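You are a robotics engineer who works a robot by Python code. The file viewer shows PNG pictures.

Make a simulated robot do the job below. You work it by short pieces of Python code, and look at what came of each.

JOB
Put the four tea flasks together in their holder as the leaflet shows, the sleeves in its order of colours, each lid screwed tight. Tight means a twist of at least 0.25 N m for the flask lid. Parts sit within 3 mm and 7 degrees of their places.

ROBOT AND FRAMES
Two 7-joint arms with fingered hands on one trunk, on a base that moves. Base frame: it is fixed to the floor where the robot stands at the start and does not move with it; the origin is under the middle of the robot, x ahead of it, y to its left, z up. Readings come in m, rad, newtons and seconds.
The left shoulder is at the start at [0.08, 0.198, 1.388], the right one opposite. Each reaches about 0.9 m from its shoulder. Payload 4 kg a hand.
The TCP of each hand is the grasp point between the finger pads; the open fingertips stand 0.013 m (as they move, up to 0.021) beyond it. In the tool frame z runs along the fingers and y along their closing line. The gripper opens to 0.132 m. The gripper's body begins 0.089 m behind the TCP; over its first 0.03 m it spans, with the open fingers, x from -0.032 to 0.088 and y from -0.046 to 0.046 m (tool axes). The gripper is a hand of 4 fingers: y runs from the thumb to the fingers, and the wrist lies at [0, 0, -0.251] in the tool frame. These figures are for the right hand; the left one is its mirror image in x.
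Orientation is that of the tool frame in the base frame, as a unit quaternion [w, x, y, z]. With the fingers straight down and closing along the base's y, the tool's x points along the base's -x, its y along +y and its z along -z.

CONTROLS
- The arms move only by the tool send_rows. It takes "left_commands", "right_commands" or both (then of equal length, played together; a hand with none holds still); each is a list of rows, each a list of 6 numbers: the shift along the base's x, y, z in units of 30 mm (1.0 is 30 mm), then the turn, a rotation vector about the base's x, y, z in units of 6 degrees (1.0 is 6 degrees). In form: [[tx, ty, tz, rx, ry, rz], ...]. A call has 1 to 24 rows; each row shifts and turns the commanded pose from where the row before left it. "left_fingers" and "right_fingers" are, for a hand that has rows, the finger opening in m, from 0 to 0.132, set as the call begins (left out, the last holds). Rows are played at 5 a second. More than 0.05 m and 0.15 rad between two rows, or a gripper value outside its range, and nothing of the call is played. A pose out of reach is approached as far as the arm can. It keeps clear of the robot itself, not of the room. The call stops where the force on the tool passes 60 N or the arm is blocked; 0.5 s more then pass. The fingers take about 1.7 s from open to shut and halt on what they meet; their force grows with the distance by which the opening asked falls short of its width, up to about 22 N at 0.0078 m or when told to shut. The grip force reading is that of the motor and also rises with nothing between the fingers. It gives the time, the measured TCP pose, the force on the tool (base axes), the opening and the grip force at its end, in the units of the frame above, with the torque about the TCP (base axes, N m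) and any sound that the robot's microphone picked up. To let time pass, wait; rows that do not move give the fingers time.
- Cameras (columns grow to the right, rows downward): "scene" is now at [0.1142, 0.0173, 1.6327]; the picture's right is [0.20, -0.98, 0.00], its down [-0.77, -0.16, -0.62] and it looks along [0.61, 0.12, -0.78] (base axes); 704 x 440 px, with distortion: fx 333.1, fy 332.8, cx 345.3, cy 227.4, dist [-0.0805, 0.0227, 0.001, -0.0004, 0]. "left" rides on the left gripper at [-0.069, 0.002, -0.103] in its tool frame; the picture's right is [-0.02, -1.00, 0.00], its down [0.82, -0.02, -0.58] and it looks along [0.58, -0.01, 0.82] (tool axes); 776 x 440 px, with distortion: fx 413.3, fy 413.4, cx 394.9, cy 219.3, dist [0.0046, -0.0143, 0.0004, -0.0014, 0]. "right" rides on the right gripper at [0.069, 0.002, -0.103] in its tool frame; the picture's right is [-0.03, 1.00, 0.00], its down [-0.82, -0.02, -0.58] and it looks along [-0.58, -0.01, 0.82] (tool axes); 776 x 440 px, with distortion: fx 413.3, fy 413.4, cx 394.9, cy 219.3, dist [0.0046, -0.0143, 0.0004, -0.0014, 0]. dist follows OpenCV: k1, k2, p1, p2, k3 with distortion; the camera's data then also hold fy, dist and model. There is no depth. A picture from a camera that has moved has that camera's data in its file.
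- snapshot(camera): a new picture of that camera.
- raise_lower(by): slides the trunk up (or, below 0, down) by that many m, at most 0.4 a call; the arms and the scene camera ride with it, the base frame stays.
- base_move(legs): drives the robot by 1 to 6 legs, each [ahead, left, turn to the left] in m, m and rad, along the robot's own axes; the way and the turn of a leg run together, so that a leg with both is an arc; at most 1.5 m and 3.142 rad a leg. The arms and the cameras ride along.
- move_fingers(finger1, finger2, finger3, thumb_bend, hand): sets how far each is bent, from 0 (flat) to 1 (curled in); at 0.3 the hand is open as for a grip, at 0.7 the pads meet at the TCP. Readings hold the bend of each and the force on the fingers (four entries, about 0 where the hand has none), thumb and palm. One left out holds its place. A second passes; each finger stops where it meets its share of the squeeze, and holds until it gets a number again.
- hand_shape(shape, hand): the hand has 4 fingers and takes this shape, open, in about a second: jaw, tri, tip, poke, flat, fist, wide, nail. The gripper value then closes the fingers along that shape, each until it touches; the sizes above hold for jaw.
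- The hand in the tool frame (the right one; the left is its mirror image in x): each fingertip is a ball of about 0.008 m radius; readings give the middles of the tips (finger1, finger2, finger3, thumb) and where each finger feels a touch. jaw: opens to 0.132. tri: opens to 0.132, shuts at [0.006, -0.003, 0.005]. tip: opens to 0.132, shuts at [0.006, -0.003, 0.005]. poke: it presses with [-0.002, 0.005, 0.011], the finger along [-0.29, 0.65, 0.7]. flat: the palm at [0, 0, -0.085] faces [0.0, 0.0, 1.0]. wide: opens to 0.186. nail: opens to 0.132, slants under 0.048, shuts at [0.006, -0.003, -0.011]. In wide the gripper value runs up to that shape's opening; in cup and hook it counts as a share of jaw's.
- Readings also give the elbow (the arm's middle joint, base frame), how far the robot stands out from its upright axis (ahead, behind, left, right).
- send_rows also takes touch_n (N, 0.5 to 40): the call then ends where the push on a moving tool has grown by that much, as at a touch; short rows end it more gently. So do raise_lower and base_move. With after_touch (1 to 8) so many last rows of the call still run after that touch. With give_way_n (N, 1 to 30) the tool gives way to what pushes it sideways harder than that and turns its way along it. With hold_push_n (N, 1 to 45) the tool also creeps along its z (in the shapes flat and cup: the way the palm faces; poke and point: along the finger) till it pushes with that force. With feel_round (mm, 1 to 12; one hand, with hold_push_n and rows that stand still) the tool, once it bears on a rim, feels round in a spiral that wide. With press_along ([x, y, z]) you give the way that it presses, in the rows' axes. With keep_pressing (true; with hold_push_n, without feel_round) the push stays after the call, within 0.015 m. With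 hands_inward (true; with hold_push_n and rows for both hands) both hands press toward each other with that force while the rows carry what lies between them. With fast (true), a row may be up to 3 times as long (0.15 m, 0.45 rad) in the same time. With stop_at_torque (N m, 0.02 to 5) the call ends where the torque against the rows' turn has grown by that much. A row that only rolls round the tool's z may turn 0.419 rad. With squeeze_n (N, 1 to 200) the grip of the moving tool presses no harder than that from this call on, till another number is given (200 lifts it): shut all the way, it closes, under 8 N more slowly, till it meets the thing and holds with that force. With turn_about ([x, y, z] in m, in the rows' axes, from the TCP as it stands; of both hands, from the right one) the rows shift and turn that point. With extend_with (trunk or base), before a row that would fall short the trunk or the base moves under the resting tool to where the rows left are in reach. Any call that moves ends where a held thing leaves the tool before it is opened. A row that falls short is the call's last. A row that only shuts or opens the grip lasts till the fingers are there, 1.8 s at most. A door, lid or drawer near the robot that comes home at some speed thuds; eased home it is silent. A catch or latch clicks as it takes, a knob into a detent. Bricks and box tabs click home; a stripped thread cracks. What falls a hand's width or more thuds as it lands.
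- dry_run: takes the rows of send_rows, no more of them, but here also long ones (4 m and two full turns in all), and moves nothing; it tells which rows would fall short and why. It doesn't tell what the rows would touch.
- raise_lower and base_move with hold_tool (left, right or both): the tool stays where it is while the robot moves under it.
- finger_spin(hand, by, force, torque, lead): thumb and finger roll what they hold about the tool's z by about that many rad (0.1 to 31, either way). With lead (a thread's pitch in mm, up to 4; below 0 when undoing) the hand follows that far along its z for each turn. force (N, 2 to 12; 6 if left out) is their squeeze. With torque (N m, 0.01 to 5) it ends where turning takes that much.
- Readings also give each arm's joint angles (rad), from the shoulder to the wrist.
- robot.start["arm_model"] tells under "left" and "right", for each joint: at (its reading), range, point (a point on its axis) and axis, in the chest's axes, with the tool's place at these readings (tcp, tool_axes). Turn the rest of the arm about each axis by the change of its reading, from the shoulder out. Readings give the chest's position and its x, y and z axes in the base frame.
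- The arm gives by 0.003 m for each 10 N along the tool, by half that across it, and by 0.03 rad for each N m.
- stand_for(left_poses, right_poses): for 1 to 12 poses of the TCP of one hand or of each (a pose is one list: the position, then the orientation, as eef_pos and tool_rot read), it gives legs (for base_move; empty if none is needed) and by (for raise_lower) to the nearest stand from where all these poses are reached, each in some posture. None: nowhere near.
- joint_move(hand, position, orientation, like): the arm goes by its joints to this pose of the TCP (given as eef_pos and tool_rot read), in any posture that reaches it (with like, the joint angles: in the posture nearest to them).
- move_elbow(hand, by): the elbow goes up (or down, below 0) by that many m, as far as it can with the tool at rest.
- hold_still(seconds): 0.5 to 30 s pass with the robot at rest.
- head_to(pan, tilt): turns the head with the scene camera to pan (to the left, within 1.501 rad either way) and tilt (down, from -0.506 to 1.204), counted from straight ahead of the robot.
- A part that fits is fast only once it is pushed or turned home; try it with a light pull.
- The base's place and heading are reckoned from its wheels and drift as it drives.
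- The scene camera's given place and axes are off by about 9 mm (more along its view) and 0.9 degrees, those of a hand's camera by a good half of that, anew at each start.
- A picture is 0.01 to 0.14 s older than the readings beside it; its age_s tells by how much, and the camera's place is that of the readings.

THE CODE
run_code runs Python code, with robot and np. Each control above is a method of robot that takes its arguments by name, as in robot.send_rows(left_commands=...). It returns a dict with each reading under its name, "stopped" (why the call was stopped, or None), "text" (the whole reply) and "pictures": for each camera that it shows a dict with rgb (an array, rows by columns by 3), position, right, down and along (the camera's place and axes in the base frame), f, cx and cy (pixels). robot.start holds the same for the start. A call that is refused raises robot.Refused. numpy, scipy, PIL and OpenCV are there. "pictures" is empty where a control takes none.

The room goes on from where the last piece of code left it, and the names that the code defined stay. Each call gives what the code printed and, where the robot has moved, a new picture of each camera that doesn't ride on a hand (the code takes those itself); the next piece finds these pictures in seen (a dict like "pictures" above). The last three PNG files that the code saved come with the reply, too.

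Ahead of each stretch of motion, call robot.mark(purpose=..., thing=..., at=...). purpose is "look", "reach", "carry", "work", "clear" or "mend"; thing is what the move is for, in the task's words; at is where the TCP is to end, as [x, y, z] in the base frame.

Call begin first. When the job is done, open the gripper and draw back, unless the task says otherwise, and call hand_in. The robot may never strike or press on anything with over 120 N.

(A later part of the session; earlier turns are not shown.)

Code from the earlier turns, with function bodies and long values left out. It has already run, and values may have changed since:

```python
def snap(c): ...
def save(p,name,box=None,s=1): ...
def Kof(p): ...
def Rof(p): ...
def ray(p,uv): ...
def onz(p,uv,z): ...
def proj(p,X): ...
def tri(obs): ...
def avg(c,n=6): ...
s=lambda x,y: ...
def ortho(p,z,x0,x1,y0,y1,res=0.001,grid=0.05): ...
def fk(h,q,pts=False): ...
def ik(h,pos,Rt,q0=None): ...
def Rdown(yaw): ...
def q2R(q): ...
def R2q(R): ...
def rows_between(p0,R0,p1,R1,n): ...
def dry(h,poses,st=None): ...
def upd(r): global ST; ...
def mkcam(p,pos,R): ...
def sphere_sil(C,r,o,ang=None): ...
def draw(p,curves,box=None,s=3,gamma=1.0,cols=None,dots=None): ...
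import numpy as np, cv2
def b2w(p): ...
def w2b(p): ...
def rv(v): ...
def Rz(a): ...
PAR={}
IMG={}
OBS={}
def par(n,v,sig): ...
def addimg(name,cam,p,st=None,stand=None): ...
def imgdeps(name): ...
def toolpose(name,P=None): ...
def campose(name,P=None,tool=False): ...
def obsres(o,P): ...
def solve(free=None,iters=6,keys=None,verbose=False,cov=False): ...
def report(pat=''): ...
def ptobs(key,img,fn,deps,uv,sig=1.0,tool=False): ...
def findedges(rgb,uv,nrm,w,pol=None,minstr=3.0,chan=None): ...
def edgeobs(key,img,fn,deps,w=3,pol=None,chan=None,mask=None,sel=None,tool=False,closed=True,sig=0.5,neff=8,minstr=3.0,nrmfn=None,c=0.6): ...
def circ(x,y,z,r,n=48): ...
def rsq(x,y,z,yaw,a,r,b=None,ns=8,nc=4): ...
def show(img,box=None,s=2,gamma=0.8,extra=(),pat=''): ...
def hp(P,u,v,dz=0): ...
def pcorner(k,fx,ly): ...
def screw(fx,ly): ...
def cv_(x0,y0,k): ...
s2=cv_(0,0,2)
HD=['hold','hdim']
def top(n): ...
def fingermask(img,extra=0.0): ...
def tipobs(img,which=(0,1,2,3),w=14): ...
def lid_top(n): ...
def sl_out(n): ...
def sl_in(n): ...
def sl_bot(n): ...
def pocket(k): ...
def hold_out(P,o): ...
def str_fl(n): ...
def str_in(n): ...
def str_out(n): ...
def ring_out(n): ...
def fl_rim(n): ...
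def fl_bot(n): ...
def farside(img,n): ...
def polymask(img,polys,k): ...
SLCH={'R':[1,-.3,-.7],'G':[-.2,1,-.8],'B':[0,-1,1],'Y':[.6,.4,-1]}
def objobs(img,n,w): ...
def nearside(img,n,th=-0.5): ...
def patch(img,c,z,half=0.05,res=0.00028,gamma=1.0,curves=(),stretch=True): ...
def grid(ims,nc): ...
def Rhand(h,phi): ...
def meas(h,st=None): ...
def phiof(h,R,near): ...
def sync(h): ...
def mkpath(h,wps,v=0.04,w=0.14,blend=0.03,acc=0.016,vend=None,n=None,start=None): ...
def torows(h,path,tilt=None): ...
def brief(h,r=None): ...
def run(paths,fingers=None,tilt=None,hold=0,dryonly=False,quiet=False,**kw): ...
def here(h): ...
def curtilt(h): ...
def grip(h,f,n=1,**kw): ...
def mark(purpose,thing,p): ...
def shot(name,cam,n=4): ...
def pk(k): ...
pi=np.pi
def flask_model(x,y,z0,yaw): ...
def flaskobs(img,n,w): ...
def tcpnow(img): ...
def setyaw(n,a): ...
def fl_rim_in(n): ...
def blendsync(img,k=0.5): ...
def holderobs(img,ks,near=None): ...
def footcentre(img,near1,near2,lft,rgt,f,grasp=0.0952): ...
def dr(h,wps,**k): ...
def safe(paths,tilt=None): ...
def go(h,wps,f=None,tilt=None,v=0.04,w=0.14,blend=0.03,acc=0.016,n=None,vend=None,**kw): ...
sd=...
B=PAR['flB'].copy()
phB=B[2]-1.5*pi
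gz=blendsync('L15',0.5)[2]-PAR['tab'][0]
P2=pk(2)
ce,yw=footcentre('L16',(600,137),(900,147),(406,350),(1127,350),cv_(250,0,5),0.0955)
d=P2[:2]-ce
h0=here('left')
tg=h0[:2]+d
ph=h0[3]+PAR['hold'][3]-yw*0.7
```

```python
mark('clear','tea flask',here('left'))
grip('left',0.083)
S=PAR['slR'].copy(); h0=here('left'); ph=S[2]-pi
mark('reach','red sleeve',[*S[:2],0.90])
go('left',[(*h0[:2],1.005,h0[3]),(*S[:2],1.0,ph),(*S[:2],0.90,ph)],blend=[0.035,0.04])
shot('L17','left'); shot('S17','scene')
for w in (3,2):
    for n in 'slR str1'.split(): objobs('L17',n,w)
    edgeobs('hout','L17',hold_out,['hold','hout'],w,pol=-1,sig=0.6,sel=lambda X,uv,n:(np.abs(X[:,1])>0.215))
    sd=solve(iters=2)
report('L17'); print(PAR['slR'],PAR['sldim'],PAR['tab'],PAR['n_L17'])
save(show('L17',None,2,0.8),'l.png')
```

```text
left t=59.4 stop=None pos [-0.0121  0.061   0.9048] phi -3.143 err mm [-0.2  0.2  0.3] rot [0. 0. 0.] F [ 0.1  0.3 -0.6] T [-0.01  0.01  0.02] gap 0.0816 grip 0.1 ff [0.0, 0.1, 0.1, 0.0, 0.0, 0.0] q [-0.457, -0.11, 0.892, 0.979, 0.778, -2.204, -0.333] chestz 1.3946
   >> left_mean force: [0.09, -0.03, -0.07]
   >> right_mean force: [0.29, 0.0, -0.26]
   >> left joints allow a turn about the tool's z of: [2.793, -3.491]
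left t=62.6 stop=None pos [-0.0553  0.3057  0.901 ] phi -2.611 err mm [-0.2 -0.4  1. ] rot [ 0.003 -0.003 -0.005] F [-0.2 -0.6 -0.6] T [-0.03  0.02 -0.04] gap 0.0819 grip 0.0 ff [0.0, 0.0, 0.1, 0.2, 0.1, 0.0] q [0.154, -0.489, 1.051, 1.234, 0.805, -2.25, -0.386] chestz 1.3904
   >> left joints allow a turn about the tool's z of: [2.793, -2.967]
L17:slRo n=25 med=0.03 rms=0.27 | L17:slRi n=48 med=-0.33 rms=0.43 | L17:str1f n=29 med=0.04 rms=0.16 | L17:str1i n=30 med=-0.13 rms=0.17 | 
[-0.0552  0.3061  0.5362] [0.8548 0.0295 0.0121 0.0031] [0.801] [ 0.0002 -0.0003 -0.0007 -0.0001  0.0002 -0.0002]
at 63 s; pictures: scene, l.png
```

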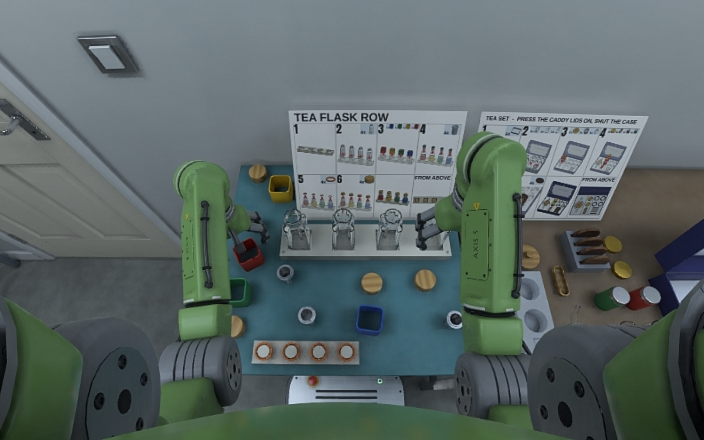

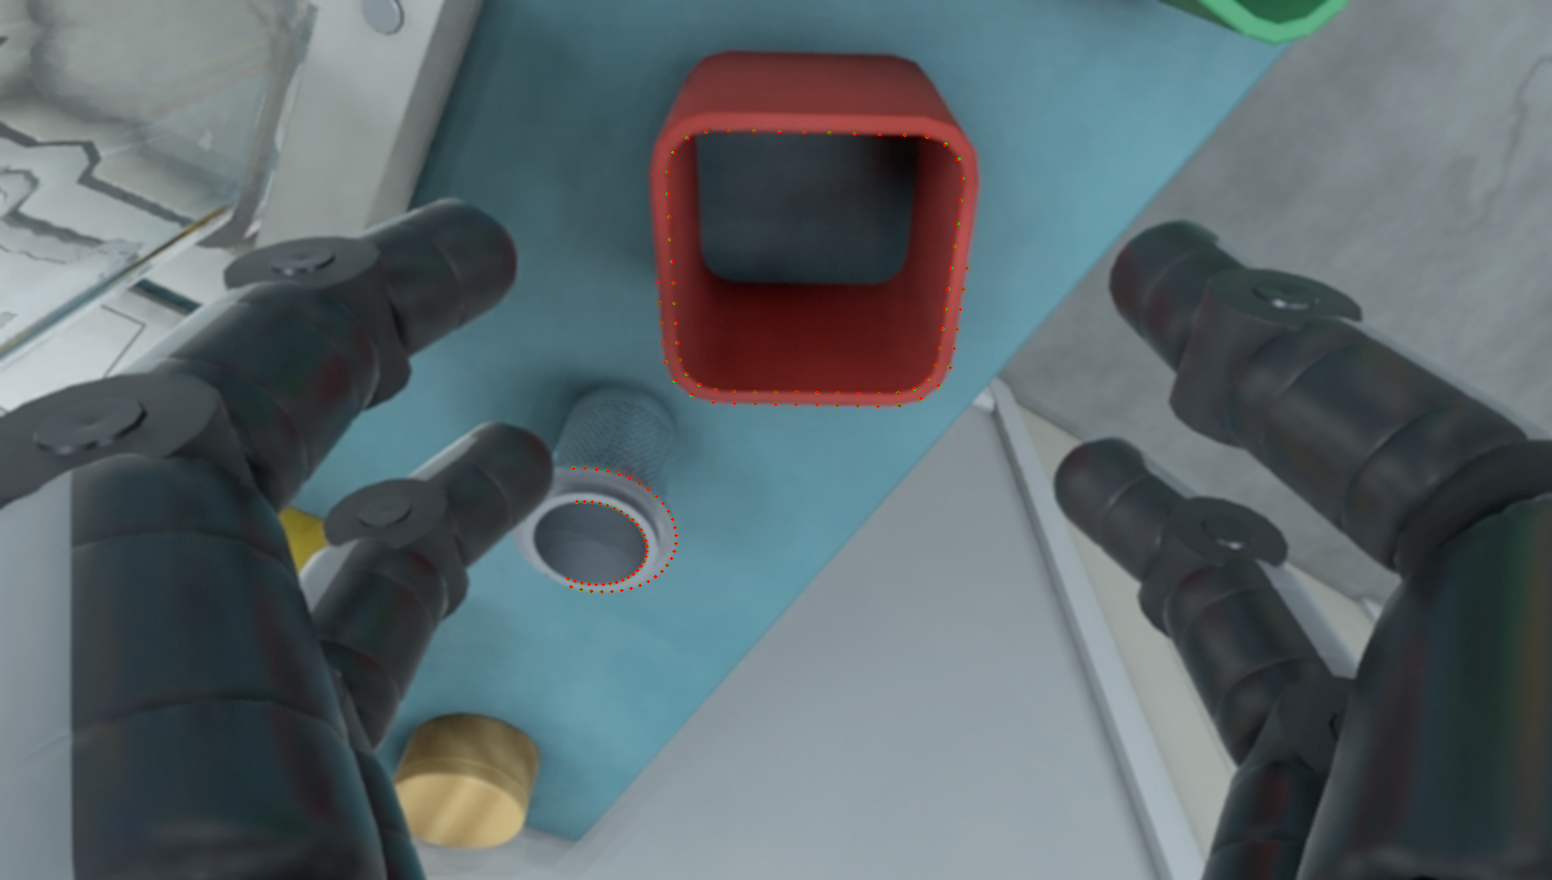

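```python
blendsync('L17',0.7); S=PAR['slR'].copy(); ph=S[2]-pi
mark('reach','red sleeve',[*S[:2],0.849])
go('left',[(*S[:2],0.888,ph),(*S[:2],0.849,ph)],v=0.02)
grip('left',0.0,squeeze_n=16)
shot('L18','left'); gz=blendsync('L18',0.5)[2]-PAR['tab'][0]; print(gz)
h0=here('left'); tg=pk(1); ph=-pi+PAR['hold'][3]
mark('carry','red sleeve',[*tg[:2],0.99])
go('left',[(*h0[:2],1.03,h0[3]),(*tg[:2],1.03,ph),(*tg[:2],0.99,ph)],v=0.035,blend=[0.04,0.015])
shot('L19','left')
save(show('L19',None,2,0.8,flask_model(*tg[:2],0.8095,0)[2:]+[pocket(k)(PAR,None) for k in (1,2)]),'l.png')
```

```text
tcp [-0.0549  0.3052  0.9006] dev mm [ 0.2 -0.8  0.6]
left t=63.8 stop=None pos [-0.054   0.3075  0.8493] phi -2.600 err mm [1.2 1.5 0.3] rot [0.004 0.001 0.005] F [-0.   0.2  0.4] T [-0.03  0.01 -0.01] gap 0.0819 grip 0.0 ff [0.0, 0.0, 0.1, 0.0, 0.1, 0.0] q [0.159, -0.422, 0.901, 1.196, 0.689, -2.058, -0.497] chestz 1.3904
   >> left joints allow a turn about the tool's z of: [2.618, -3.665]
left t=65.5 stop=None pos [-0.054   0.3075  0.8494] phi -2.600 err mm [1.2 1.5 0.4] rot [0.004 0.001 0.005] F [0.7 0.3 0.1] T [-0.03 -0.    0.01] gap 0.0528 grip 16.1 ff [9.8, 10.1, 9.8, 0.0, 9.9, 0.0] q [0.159, -0.424, 0.901, 1.197, 0.689, -2.058, -0.497] chestz 1.3904
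   >> left_mean force: [-0.13, 0.27, 0.1]
   >> left_touch: [[-0.0179, 0.0299, 0.0044], [0.0177, 0.03, 0.0053], [0.0175, -0.0288, 0.0045], [-0.0185, -0.0292, 0.0051]]
   >> right_mean force: [0.11, -0.16, 0.12]
   >> left joints allow a turn about the tool's z of: [2.618, -3.665]
tcp [-0.0546  0.3068  0.849 ] dev mm [ 0.6  0.7 -0. ]
0.04797575380963692
left t=68.3 stop=None pos [-0.0116  0.1754  0.9896] phi -3.141 err mm [ 0.5  0.2 -0.4] rot [0.    0.    0.002] F [-0.4 -0.5  0.3] T [-0.01  0.02 -0.01] gap 0.0527 grip 15.8 ff [13.7, 14.4, 13.8, 0.1, 14.4, 0.0] q [-0.192, -0.375, 1.325, 0.997, 1.014, -2.536, -0.363] chestz 1.3869
   >> left_touch: [[-0.0177, 0.0297, 0.005], [0.0164, 0.0294, 0.0049], [0.0171, -0.0293, 0.0051], [-0.0195, -0.0295, 0.0056]]
   >> left joints allow a turn about the tool's z of: [2.793, -3.491]
at 68 s; pictures: scene, l.png
```

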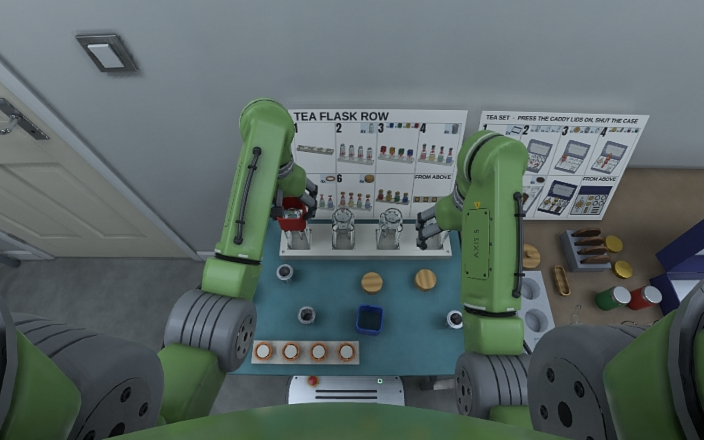

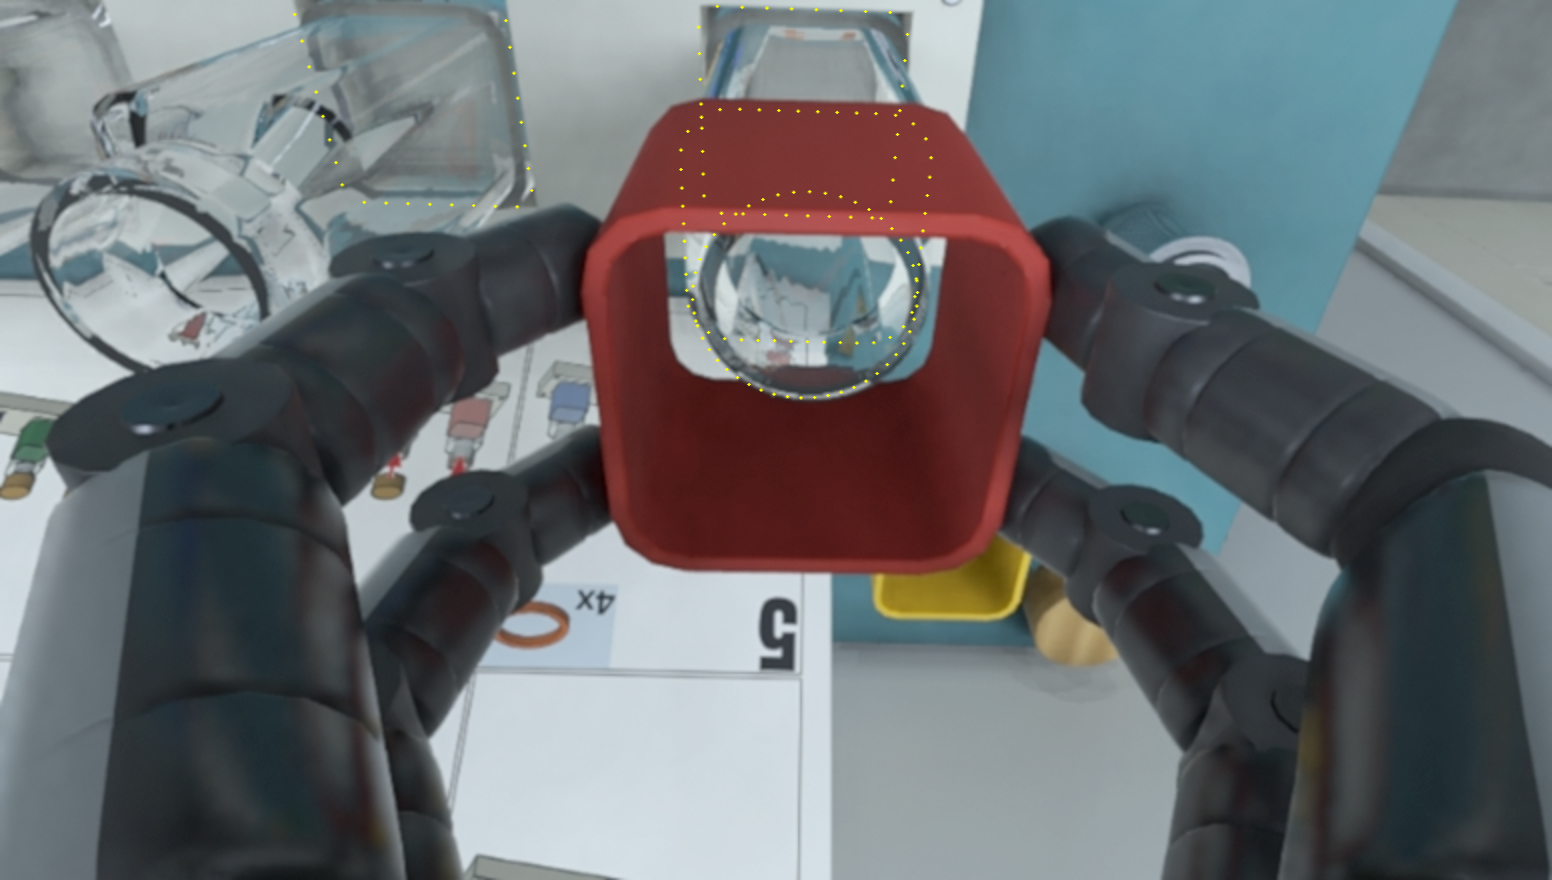

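```python
src4=r'''
par('ftop',[0.9562],0.001)
for k in (1,2,3,4): par('F%d'%k,pk(k)[:2],0.0006)
def F_rim(k): return lambda P,o:circ(*P['F%d'%k],P['ftop'][0],P['fldim'][1])
def heldX(name,X,P):
    h=P[name]; return X@rv([h[4],h[5],0]).T+h[:3]
def held_sleeve(img,n,k,gz,ws=(5,3,2)):
    t,R=toolpose(img); h=IMG[img]['cam']; nm='H_'+img; Hs=PAR['sldim'][0]-PAR['tab'][0]
    ph=phiof(h,R,0); yaw=(ph+pi/4)%(pi/2)-pi/4
    par(nm,[t[0],t[1],t[2]-gz+Hs,yaw,0,0],np.array([.002,.002,.001,.03,.015,.015]))
    def cur(dz,inner):
        return lambda P,o:heldX(nm,rsq(0,0,dz,P[nm][3],P['sldim'][1]-inner*P['sldim'][3],P['sldim'][2]-inner*P['sldim'][3],nc=0),P)
    ch={'R':[1,0,0],'G':[0,1,0],'B':[0,0,1],'Y':[.5,.5,0]}[n[2]]
    u=np.array([np.cos(ph),np.sin(ph)]); along=lambda X:(X[:,:2]-t[:2])@u
    for w in ws:
        edgeobs('hi',img,cur(0,1),[nm],w,pol=1,chan=ch,sel=lambda X,uv,nn:along(X)<0.02,minstr=1.0,mask=False)
        edgeobs('hi2',img,cur(0,1),[nm],w,pol=1,chan=SLCH[n[2]],sel=lambda X,uv,nn:along(X)>0.02,mask=False)
        edgeobs('ho',img,cur(0,0),[nm],w,pol=-1,chan=SLCH[n[2]],sel=lambda X,uv,nn:along(X)<0.02,mask=False)
        edgeobs('hb',img,cur(-Hs,0),[nm],w,pol=-1,chan=SLCH[n[2]],sel=lambda X,uv,nn:along(X)>0.025,mask=False)
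        edgeobs('hbi',img,cur(-Hs,1),[nm],w,pol=1,chan=SLCH[n[2]],sel=lambda X,uv,nn:(np.abs(along(X))<0.012)&(along(X)<0.003),mask=False)
        edgeobs('Frim',img,F_rim(k),['F%d'%k,'ftop','fldim'],min(w,3),pol=None,sel=lambda X,uv,nn:along(X)<0.004,sig=0.7,mask=False)
        edgeobs('pn',img,pocket(k),HD,min(w,3),pol=1,sel=lambda X,uv,n:X[:,0]<-0.0415,sig=0.7)
        sd=solve(free=[nm,'n_'+img,'F%d'%k],iters=4)
    bot=heldX(nm,np.array([[0,0,-Hs]]),PAR)[0]
    print('held',PAR[nm],'sd',sd[nm],'bottom',bot,'flask',PAR['F%d'%k],'tcp',toolpose(img)[0]); report(img+':')
    return bot,PAR[nm]
'''
open('held.py','w').write(src4); exec(src4)
bot,H=held_sleeve('L19','slR',1,gz)
save(show('L19',(260,0,560,310),4,0.8),'l.png')
```

```text
held [-0.0118  0.1755  0.9954  0.0029 -0.005   0.0288] sd [0.0002 0.0003 0.0004 0.0057 0.0024 0.002 ] bottom [-0.0134  0.1752  0.9417] flask [-0.0121  0.1757] tcp [-0.0115  0.1758  0.9893]
L19:hi n=24 med=-0.06 rms=1.00 | L19:hi2 n=3 med=0.05 rms=0.33 | L19:ho n=23 med=0.08 rms=1.00 | L19:hb n=8 med=0.05 rms=0.09 | L19:hbi n=6 med=-0.45 rms=0.61 | L19:Frim n=26 med=0.18 rms=1.04 | L19:pn n=6 med=-0.04 rms=0.07 |
at 68 s; pictures: l.png
```

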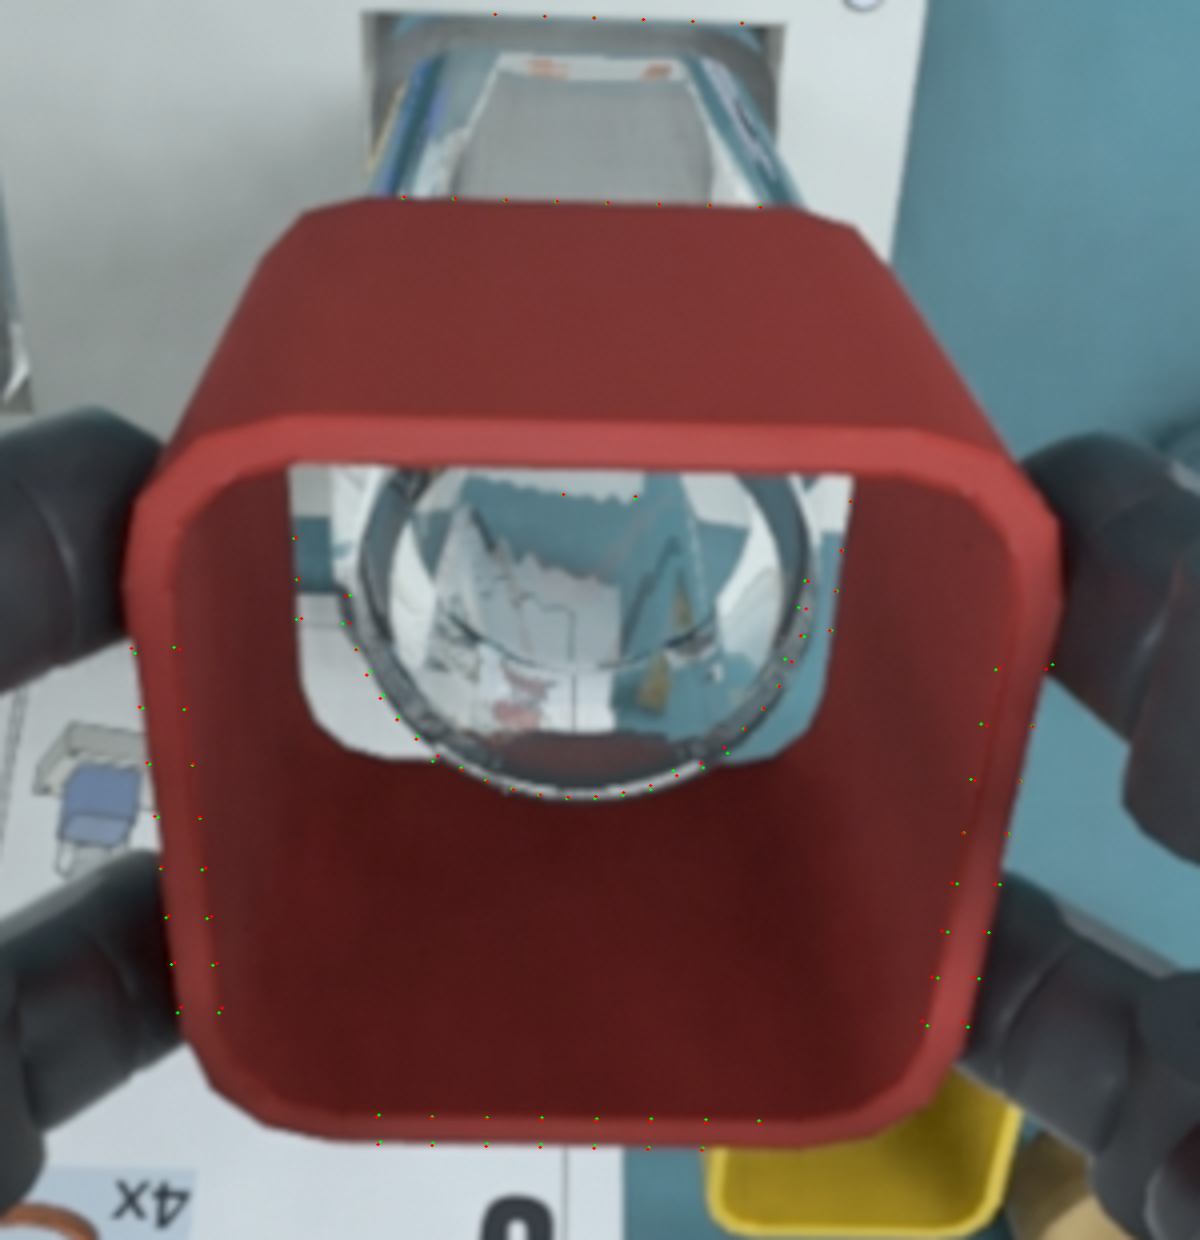

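```python
src4=src4.replace("edgeobs('hi2',img,cur(0,1),[nm],w,","edgeobs('hi2',img,cur(0,1),[nm],w*2,"); exec(src4)
bot,H=held_sleeve('L19','slR',1,gz,(7,4,2,2))
a=show('L19',(260,0,560,310),2.6,0.8)
b=draw(campose('L18'),[sl_in('slR')(PAR,None),sl_out('slR')(PAR,None),sl_bot('slR')(PAR,None)],(260,0,560,310),2.6,0.8)
save(np.hstack([a,b]),'l.png')
```

```text
held [-0.0133  0.1753  0.9957  0.0052 -0.0067 -0.0001] sd [0.0002 0.0003 0.0004 0.0042 0.002  0.0016] bottom [-0.0133  0.1749  0.9419] flask [-0.0119  0.1761] tcp [-0.0115  0.1756  0.9892]
L19:hi n=24 med=-0.17 rms=0.68 | L19:hi2 n=8 med=-0.05 rms=0.25 | L19:ho n=23 med=0.15 rms=0.44 | L19:hb n=8 med=0.02 rms=0.11 | L19:hbi n=6 med=-0.09 rms=0.35 | L19:Frim n=27 med=-0.02 rms=0.48 | L19:pn n=6 med=-0.04 rms=0.08 |
at 68 s; pictures: l.png
```

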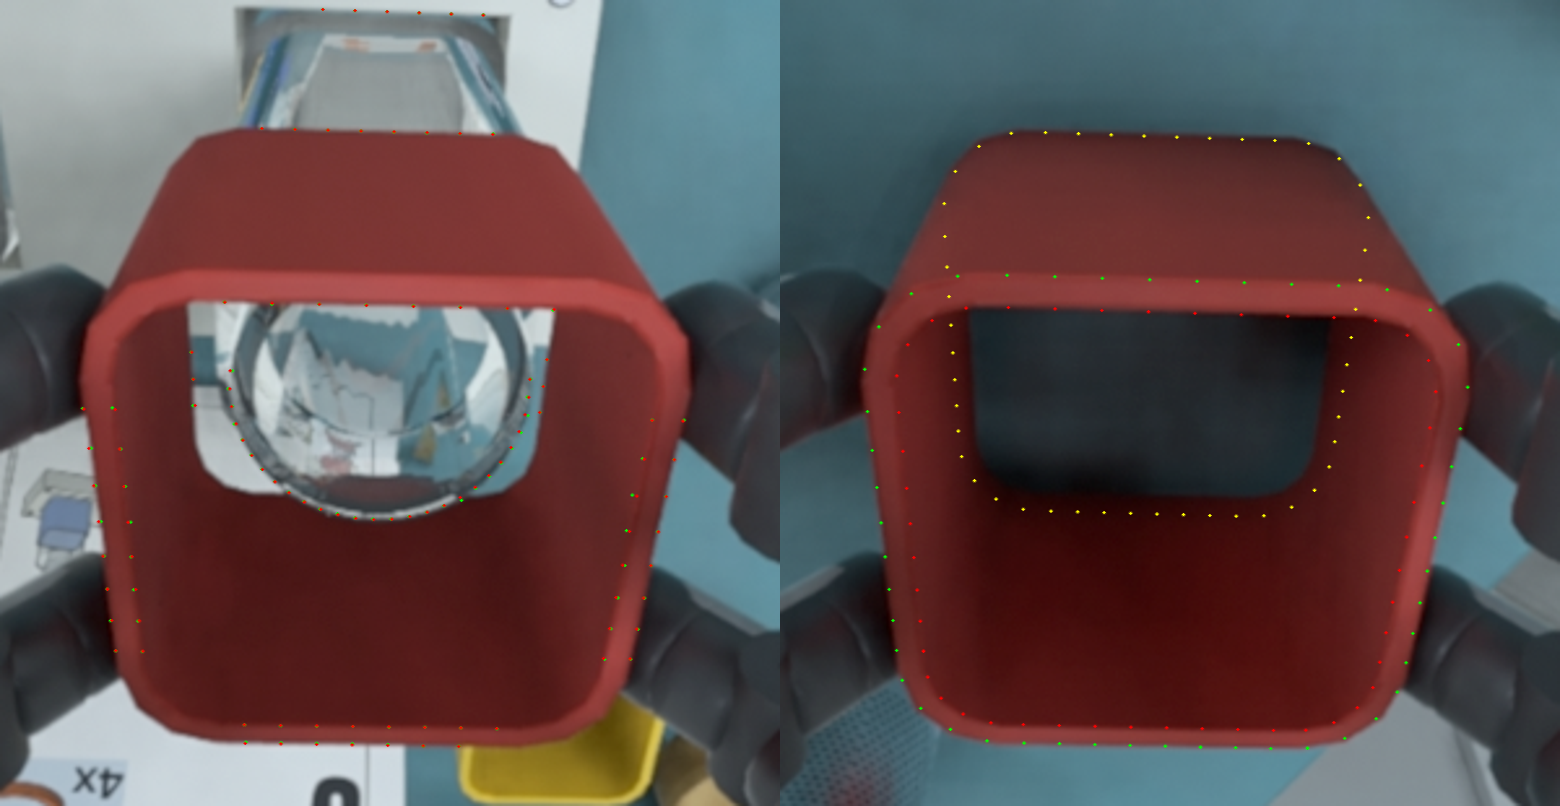

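```python
def slide(h,k,bot,H,zend=0.868,touch=4,kk=0.9):
    d=(PAR['F%d'%k]-(bot[:2]*0.7+H[:2]*0.3))*kk; h0=here(h); tg=h0[:2]+d; ph=h0[3]+(PAR['hold'][3]-H[3])*0.7; print('corr',d)
    return go(h,[(*tg,h0[2]-0.004,ph),(*tg,zend,ph)],v=0.0062,blend=0.002,touch_n=touch)
mark('carry','red sleeve',[*PAR['F1'],0.878])
r=slide('left',1,bot,H)
shot('L20','left'); save(show('L20',None,2,0.8),'l.png')
```

```text
corr [0.0012 0.001 ]
left t=73.5 stop=stopped in row 20 (left hand): the force on the tool changed by as much as was asked; the commanded pose now lies on the row's line, as far along as the tool got pos [-0.0109  0.1762  0.8825] phi -3.141 err mm [-0.   0.  14.5] rot [ 0.    -0.002  0.006] F [ 0.3 -0.1  0.8] T [0.01 0.01 0.03] gap 0.0527 grip 15.5 ff [15.0, 15.2, 14.4, 0.0, 15.2, 0.0] q [-0.188, -0.284, 0.972, 1.049, 0.752, -2.155, -0.632] chestz 1.3869
   >> left_touch: [[-0.018, 0.0303, 0.0048], [0.0177, 0.0297, 0.0052], [0.0168, -0.0291, 0.0047], [-0.0194, -0.0287, 0.005]]
   >> left joints allow a turn about the tool's z of: [2.443, -3.84]
   >> stopped in row 20 (left hand): the force on the tool changed by as much as was asked; the commanded pose now lies on the row's line, as far along as the tool got
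at 74 s; pictures: scene, l.png
```

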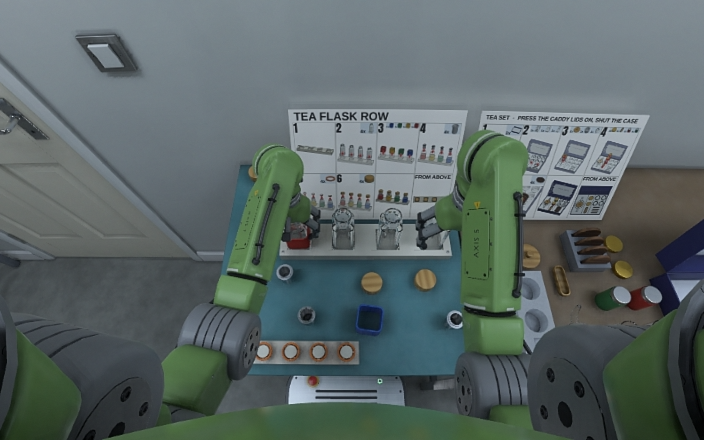

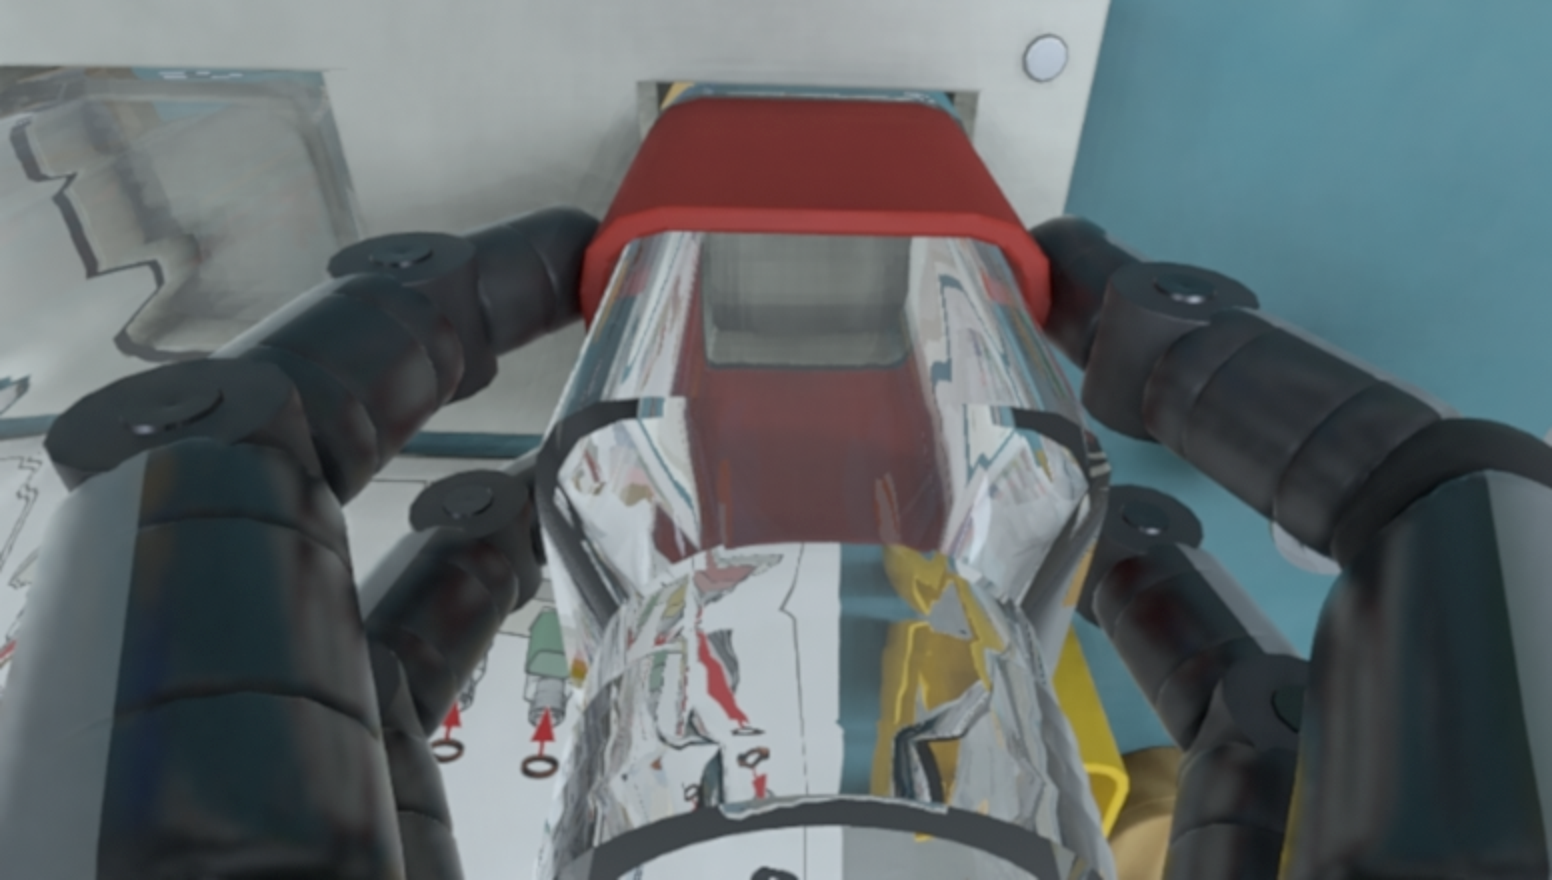

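```python
print('table back-left corner',onz(campose('L17'),s2(580,840),0.801))
mark('clear','red sleeve',here('left'))
grip('left',0.083)
S=PAR['slY'].copy(); h0=here('left'); ph=S[2]-1.5*pi
mark('reach','yellow sleeve',[*S[:2],0.90])
go('left',[(*h0[:2],1.0,h0[3]),(0.07,0.255,1.0,-4.25),(S[0]-0.004,S[1]+0.004,0.955,ph),(*S[:2],0.90,ph)],blend=[0.025,0.04,0.03])
shot('L21','left'); shot('S21','scene')
for w in (3,2):
    for n in 'slY'.split(): objobs('L21',n,w)
    edgeobs('slYb','L21',sl_bot('slY'),['slY','sldim','tab'],w,pol=-1,chan=SLCH['Y'],sel=nearside('L21','slY',-0.7),minstr=1.5,sig=0.7)
    sd=solve(iters=2)
report('L21'); print(PAR['slY'],PAR['sldim'],PAR['tab'],PAR['n_L21'])
save(show('L21',None,2,0.8),'l.png'); save(show('S21',(170,40,380,280),5,0.8),'s.png')
```

```text
table back-left corner [0.2508 0.3805 0.801 ]
left t=74.8 stop=None pos [-0.0103  0.1763  0.8824] phi -3.141 err mm [ 0.6  0.1 -0.1] rot [0. 0. 0.] F [-0.2 -0.1  0.3] T [ 0.02 -0.02  0.04] gap 0.0811 grip 0.0 ff [0.0, 0.0, 0.0, 0.0, 0.0, 0.0] q [-0.188, -0.288, 0.972, 1.052, 0.752, -2.155, -0.63] chestz 1.3869
   >> left_mean force: [0.26, -0.36, 0.43]
   >> right_mean force: [-0.33, -0.07, 0.08]
   >> left joints allow a turn about the tool's z of: [2.443, -3.84]
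left t=78.8 stop=None pos [0.1478 0.2377 0.8983] phi -4.728 err mm [-0.5 -1.7 -1.7] rot [-0.002  0.01  -0.008] F [ 0.1 -0.3 -0.3] T [ 0.02  0.01 -0.01] gap 0.0813 grip 0.0 ff [0.0, 0.0, 0.0, 0.1, 0.0, 0.0] q [-0.021, 0.574, 0.264, 0.819, 0.686, -2.046, -2.449] chestz 1.3881
   >> left joints allow a turn about the tool's z of: [0.524, -5.585]
L21:slYo n=25 med=0.10 rms=0.24 | L21:slYi n=48 med=-0.19 rms=0.32 | L21:slYb n=12 med=0.06 rms=0.20 | 
[0.1484 0.239  0.0049] [0.8548 0.0295 0.012  0.0031] [0.8011] [-0.0001  0.0004 -0.0003  0.0001  0.     -0.    ]
at 79 s; pictures: scene, l.png, s.png
```

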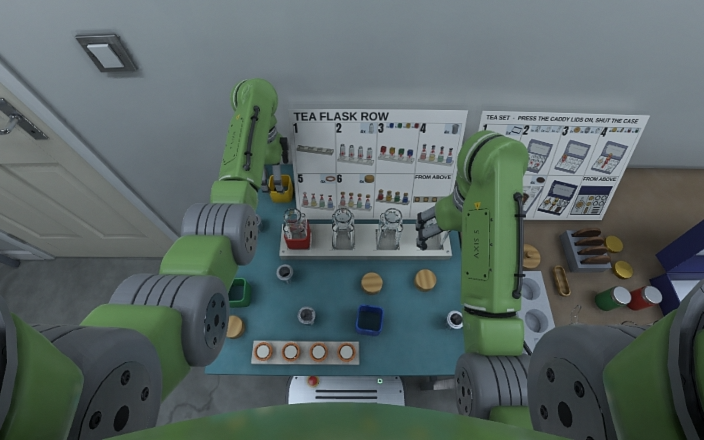

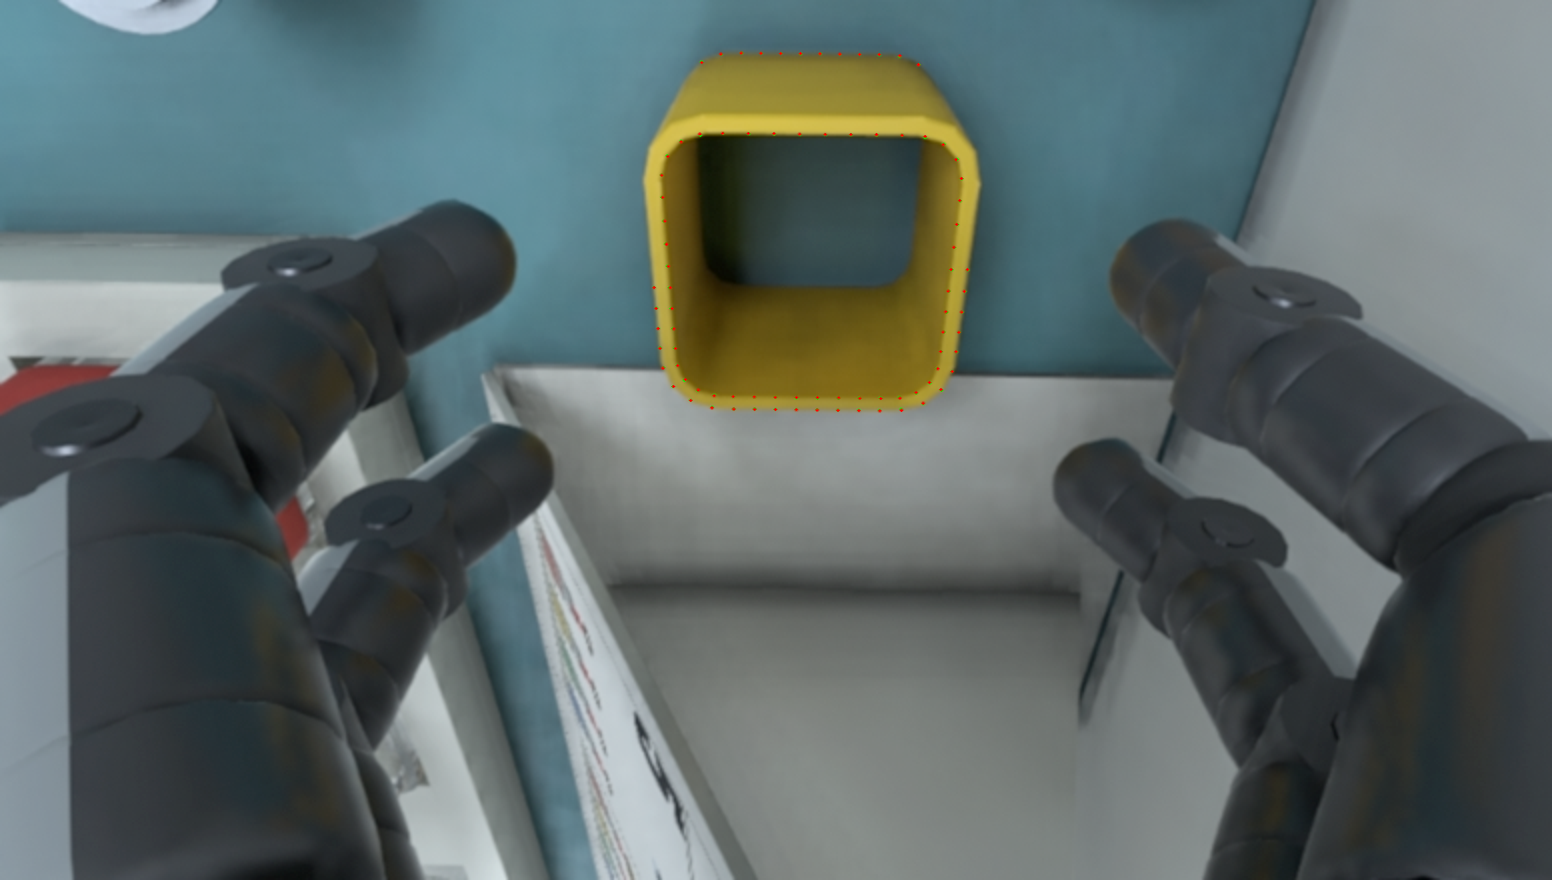

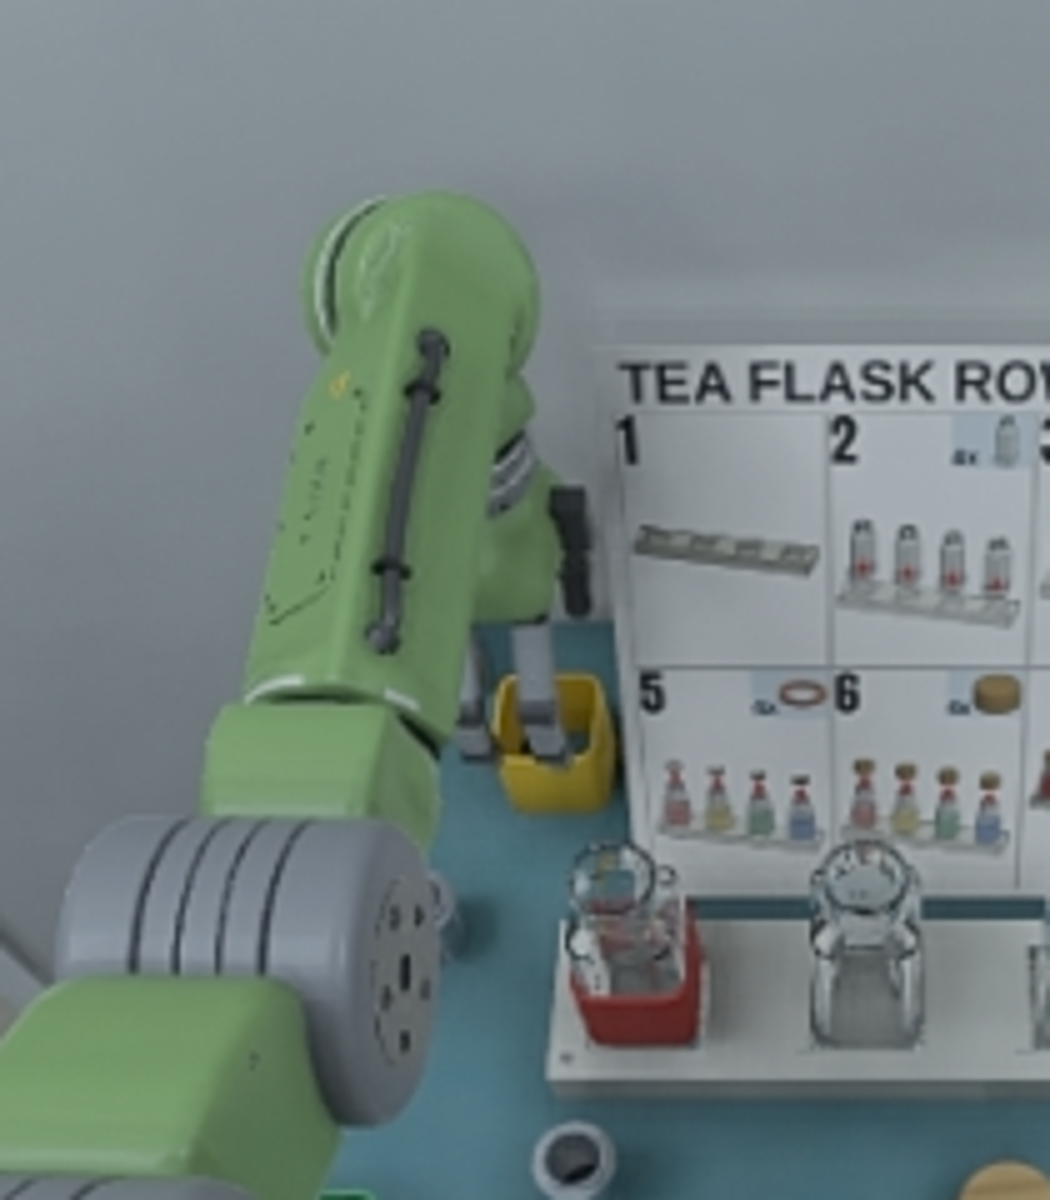

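```python
blendsync('L21',0.7); S=PAR['slY'].copy(); ph=S[2]-1.5*pi
mark('reach','yellow sleeve',[*S[:2],0.849])
r=go('left',[(*S[:2],0.886,ph),(*S[:2],0.849,ph)],v=0.015)
assert not r['stopped'] and np.linalg.norm(r['left_contact_force'])<4
grip('left',0.0,squeeze_n=16)
shot('L22','left'); gz=blendsync('L22',0.5)[2]-PAR['tab'][0]; print(gz)
h0=here('left'); tg=pk(2); ph=-1.5*pi+PAR['hold'][3]
mark('carry','yellow sleeve',[*tg[:2],0.99])
go('left',[(h0[0]-0.002,h0[1]+0.003,0.905,h0[3]),(0.06,0.24,1.035,ph),(*tg[:2],1.03,ph),(*tg[:2],0.99,ph)],v=0.035,blend=[0.03,0.04,0.015])
shot('L23','left')
bot,H=held_sleeve('L23','slY',2,gz,(7,4,2,2))
save(show('L23',None,2,0.8),'l.png')
```

```text
tcp [0.1485 0.2385 0.8979] dev mm [ 0.3 -0.9 -2.1]
left t=80.0 stop=None pos [0.1478 0.2384 0.8476] phi -4.710 err mm [-0.6 -0.6 -1.4] rot [-0.     0.003 -0.002] F [-0.4 -0.5  0.8] T [-0.01  0.03  0.  ] gap 0.0813 grip 0.1 ff [0.0, 0.0, 0.0, 0.1, 0.0, 0.0] q [-0.021, 0.637, 0.136, 0.731, 0.571, -1.817, -2.545] chestz 1.3881
   >> left joints allow a turn about the tool's z of: [0.349, -5.585]
left t=81.8 stop=None pos [0.1478 0.2382 0.8476] phi -4.709 err mm [-0.5 -0.8 -1.4] rot [ 0.     0.    -0.001] F [-0.5  0.4  0.2] T [-0.01 -0.03  0.02] gap 0.0532 grip 15.8 ff [14.1, 14.2, 13.8, 0.0, 14.4, 0.0] q [-0.023, 0.634, 0.138, 0.735, 0.571, -1.817, -2.545] chestz 1.3881
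   >> left_mean force: [0.03, -0.13, -0.02]
   >> left_touch: [[-0.0182, 0.0293, 0.0058], [0.0184, 0.0289, 0.0051], [0.0169, -0.0296, 0.0049], [-0.0183, -0.0292, 0.0057]]
   >> right_mean force: [0.09, 0.18, 0.06]
   >> left joints allow a turn about the tool's z of: [0.349, -5.585]
tcp [0.1487 0.2388 0.8483] dev mm [ 0.3 -0.2 -0.7]
0.04719003634155239
left t=85.2 stop=None pos [-0.0136  0.0603  0.9903] phi -4.707 err mm [-1.4  0.1  0.3] rot [ 0.002 -0.001  0.007] F [-0.5 -0.7 -0.1] T [-0.03  0.01  0.01] gap 0.0532 grip 15.9 ff [14.0, 13.9, 14.0, 0.0, 14.0, 0.0] q [-0.461, -0.159, 1.133, 0.998, 1.054, -2.588, -1.621] chestz 1.3881
   >> left_touch: [[-0.0177, 0.0294, 0.0059], [0.0177, 0.0297, 0.0061], [0.017, -0.0303, 0.0041], [-0.0177, -0.0288, 0.0046]]
   >> left joints allow a turn about the tool's z of: [1.571, -4.887]
held [-0.0134  0.0617  0.9974  0.0117 -0.0021  0.0018] sd [0.0003 0.0003 0.0004 0.0042 0.0017 0.0021] bottom [-0.0135  0.0616  0.9436] flask [-0.0122  0.0605] tcp [-0.0132  0.0603  0.9907]
L23:hi n=24 med=-0.19 rms=0.51 | L23:hi2 n=8 med=0.06 rms=0.36 | L23:ho n=24 med=0.21 rms=0.44 | L23:hb n=8 med=0.02 rms=0.35 | L23:hbi n=6 med=-0.35 rms=0.39 | L23:Frim n=27 med=-0.09 rms=1.44 | L23:pn n=4 med=0.06 rms=1.12 |
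at 85 s; pictures: scene, l.png
```

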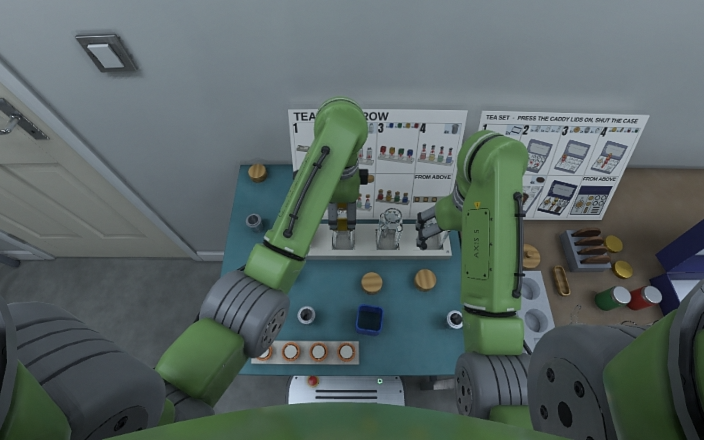

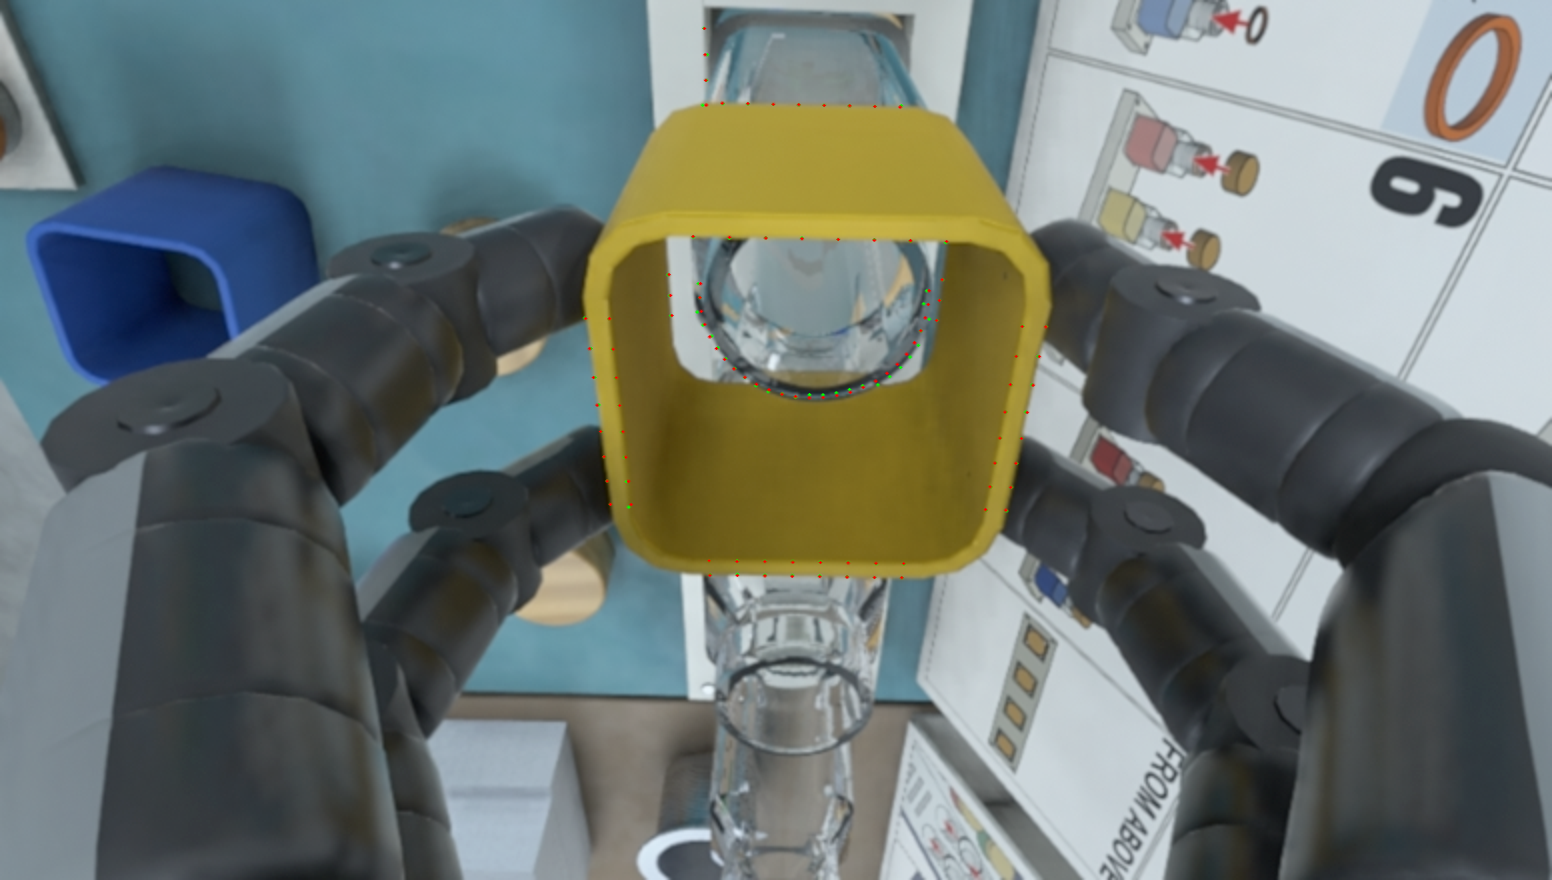

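```python
OBS.pop('L23:Frim');OBS.pop('L23:pn'); PAR['F2'][:]=[-0.0121,0.0601]
mark('carry','yellow sleeve',[*PAR['F2'],0.882])
r=slide('left',2,bot,H,zend=0.874)
```

```text
corr [ 0.0012 -0.0013]
left t=90.5 stop=stopped in row 19 (left hand): the force on the tool changed by as much as was asked; the commanded pose now lies on the row's line, as far along as the tool got pos [-0.0105  0.0606  0.8824] phi -4.718 err mm [0.5 1.7 8.4] rot [0.    0.    0.005] F [-1.4 -0.9 -0.5] T [ 0.01  0.01 -0.02] gap 0.0532 grip 16.2 ff [15.4, 15.3, 15.0, 0.1, 14.9, 0.0] q [-0.457, -0.066, 0.763, 1.059, 0.766, -2.185, -1.922] chestz 1.388
   >> left_touch: [[-0.0183, 0.0298, 0.0056], [0.0169, 0.03, 0.0051], [0.0167, -0.0287, 0.0053], [-0.0183, -0.0286, 0.004]]
   >> left joints allow a turn about the tool's z of: [1.047, -5.061]
   >> stopped in row 19 (left hand): the force on the tool changed by as much as was asked; the commanded pose now lies on the row's line, as far along as the tool got
at 91 s; pictures: scene
```

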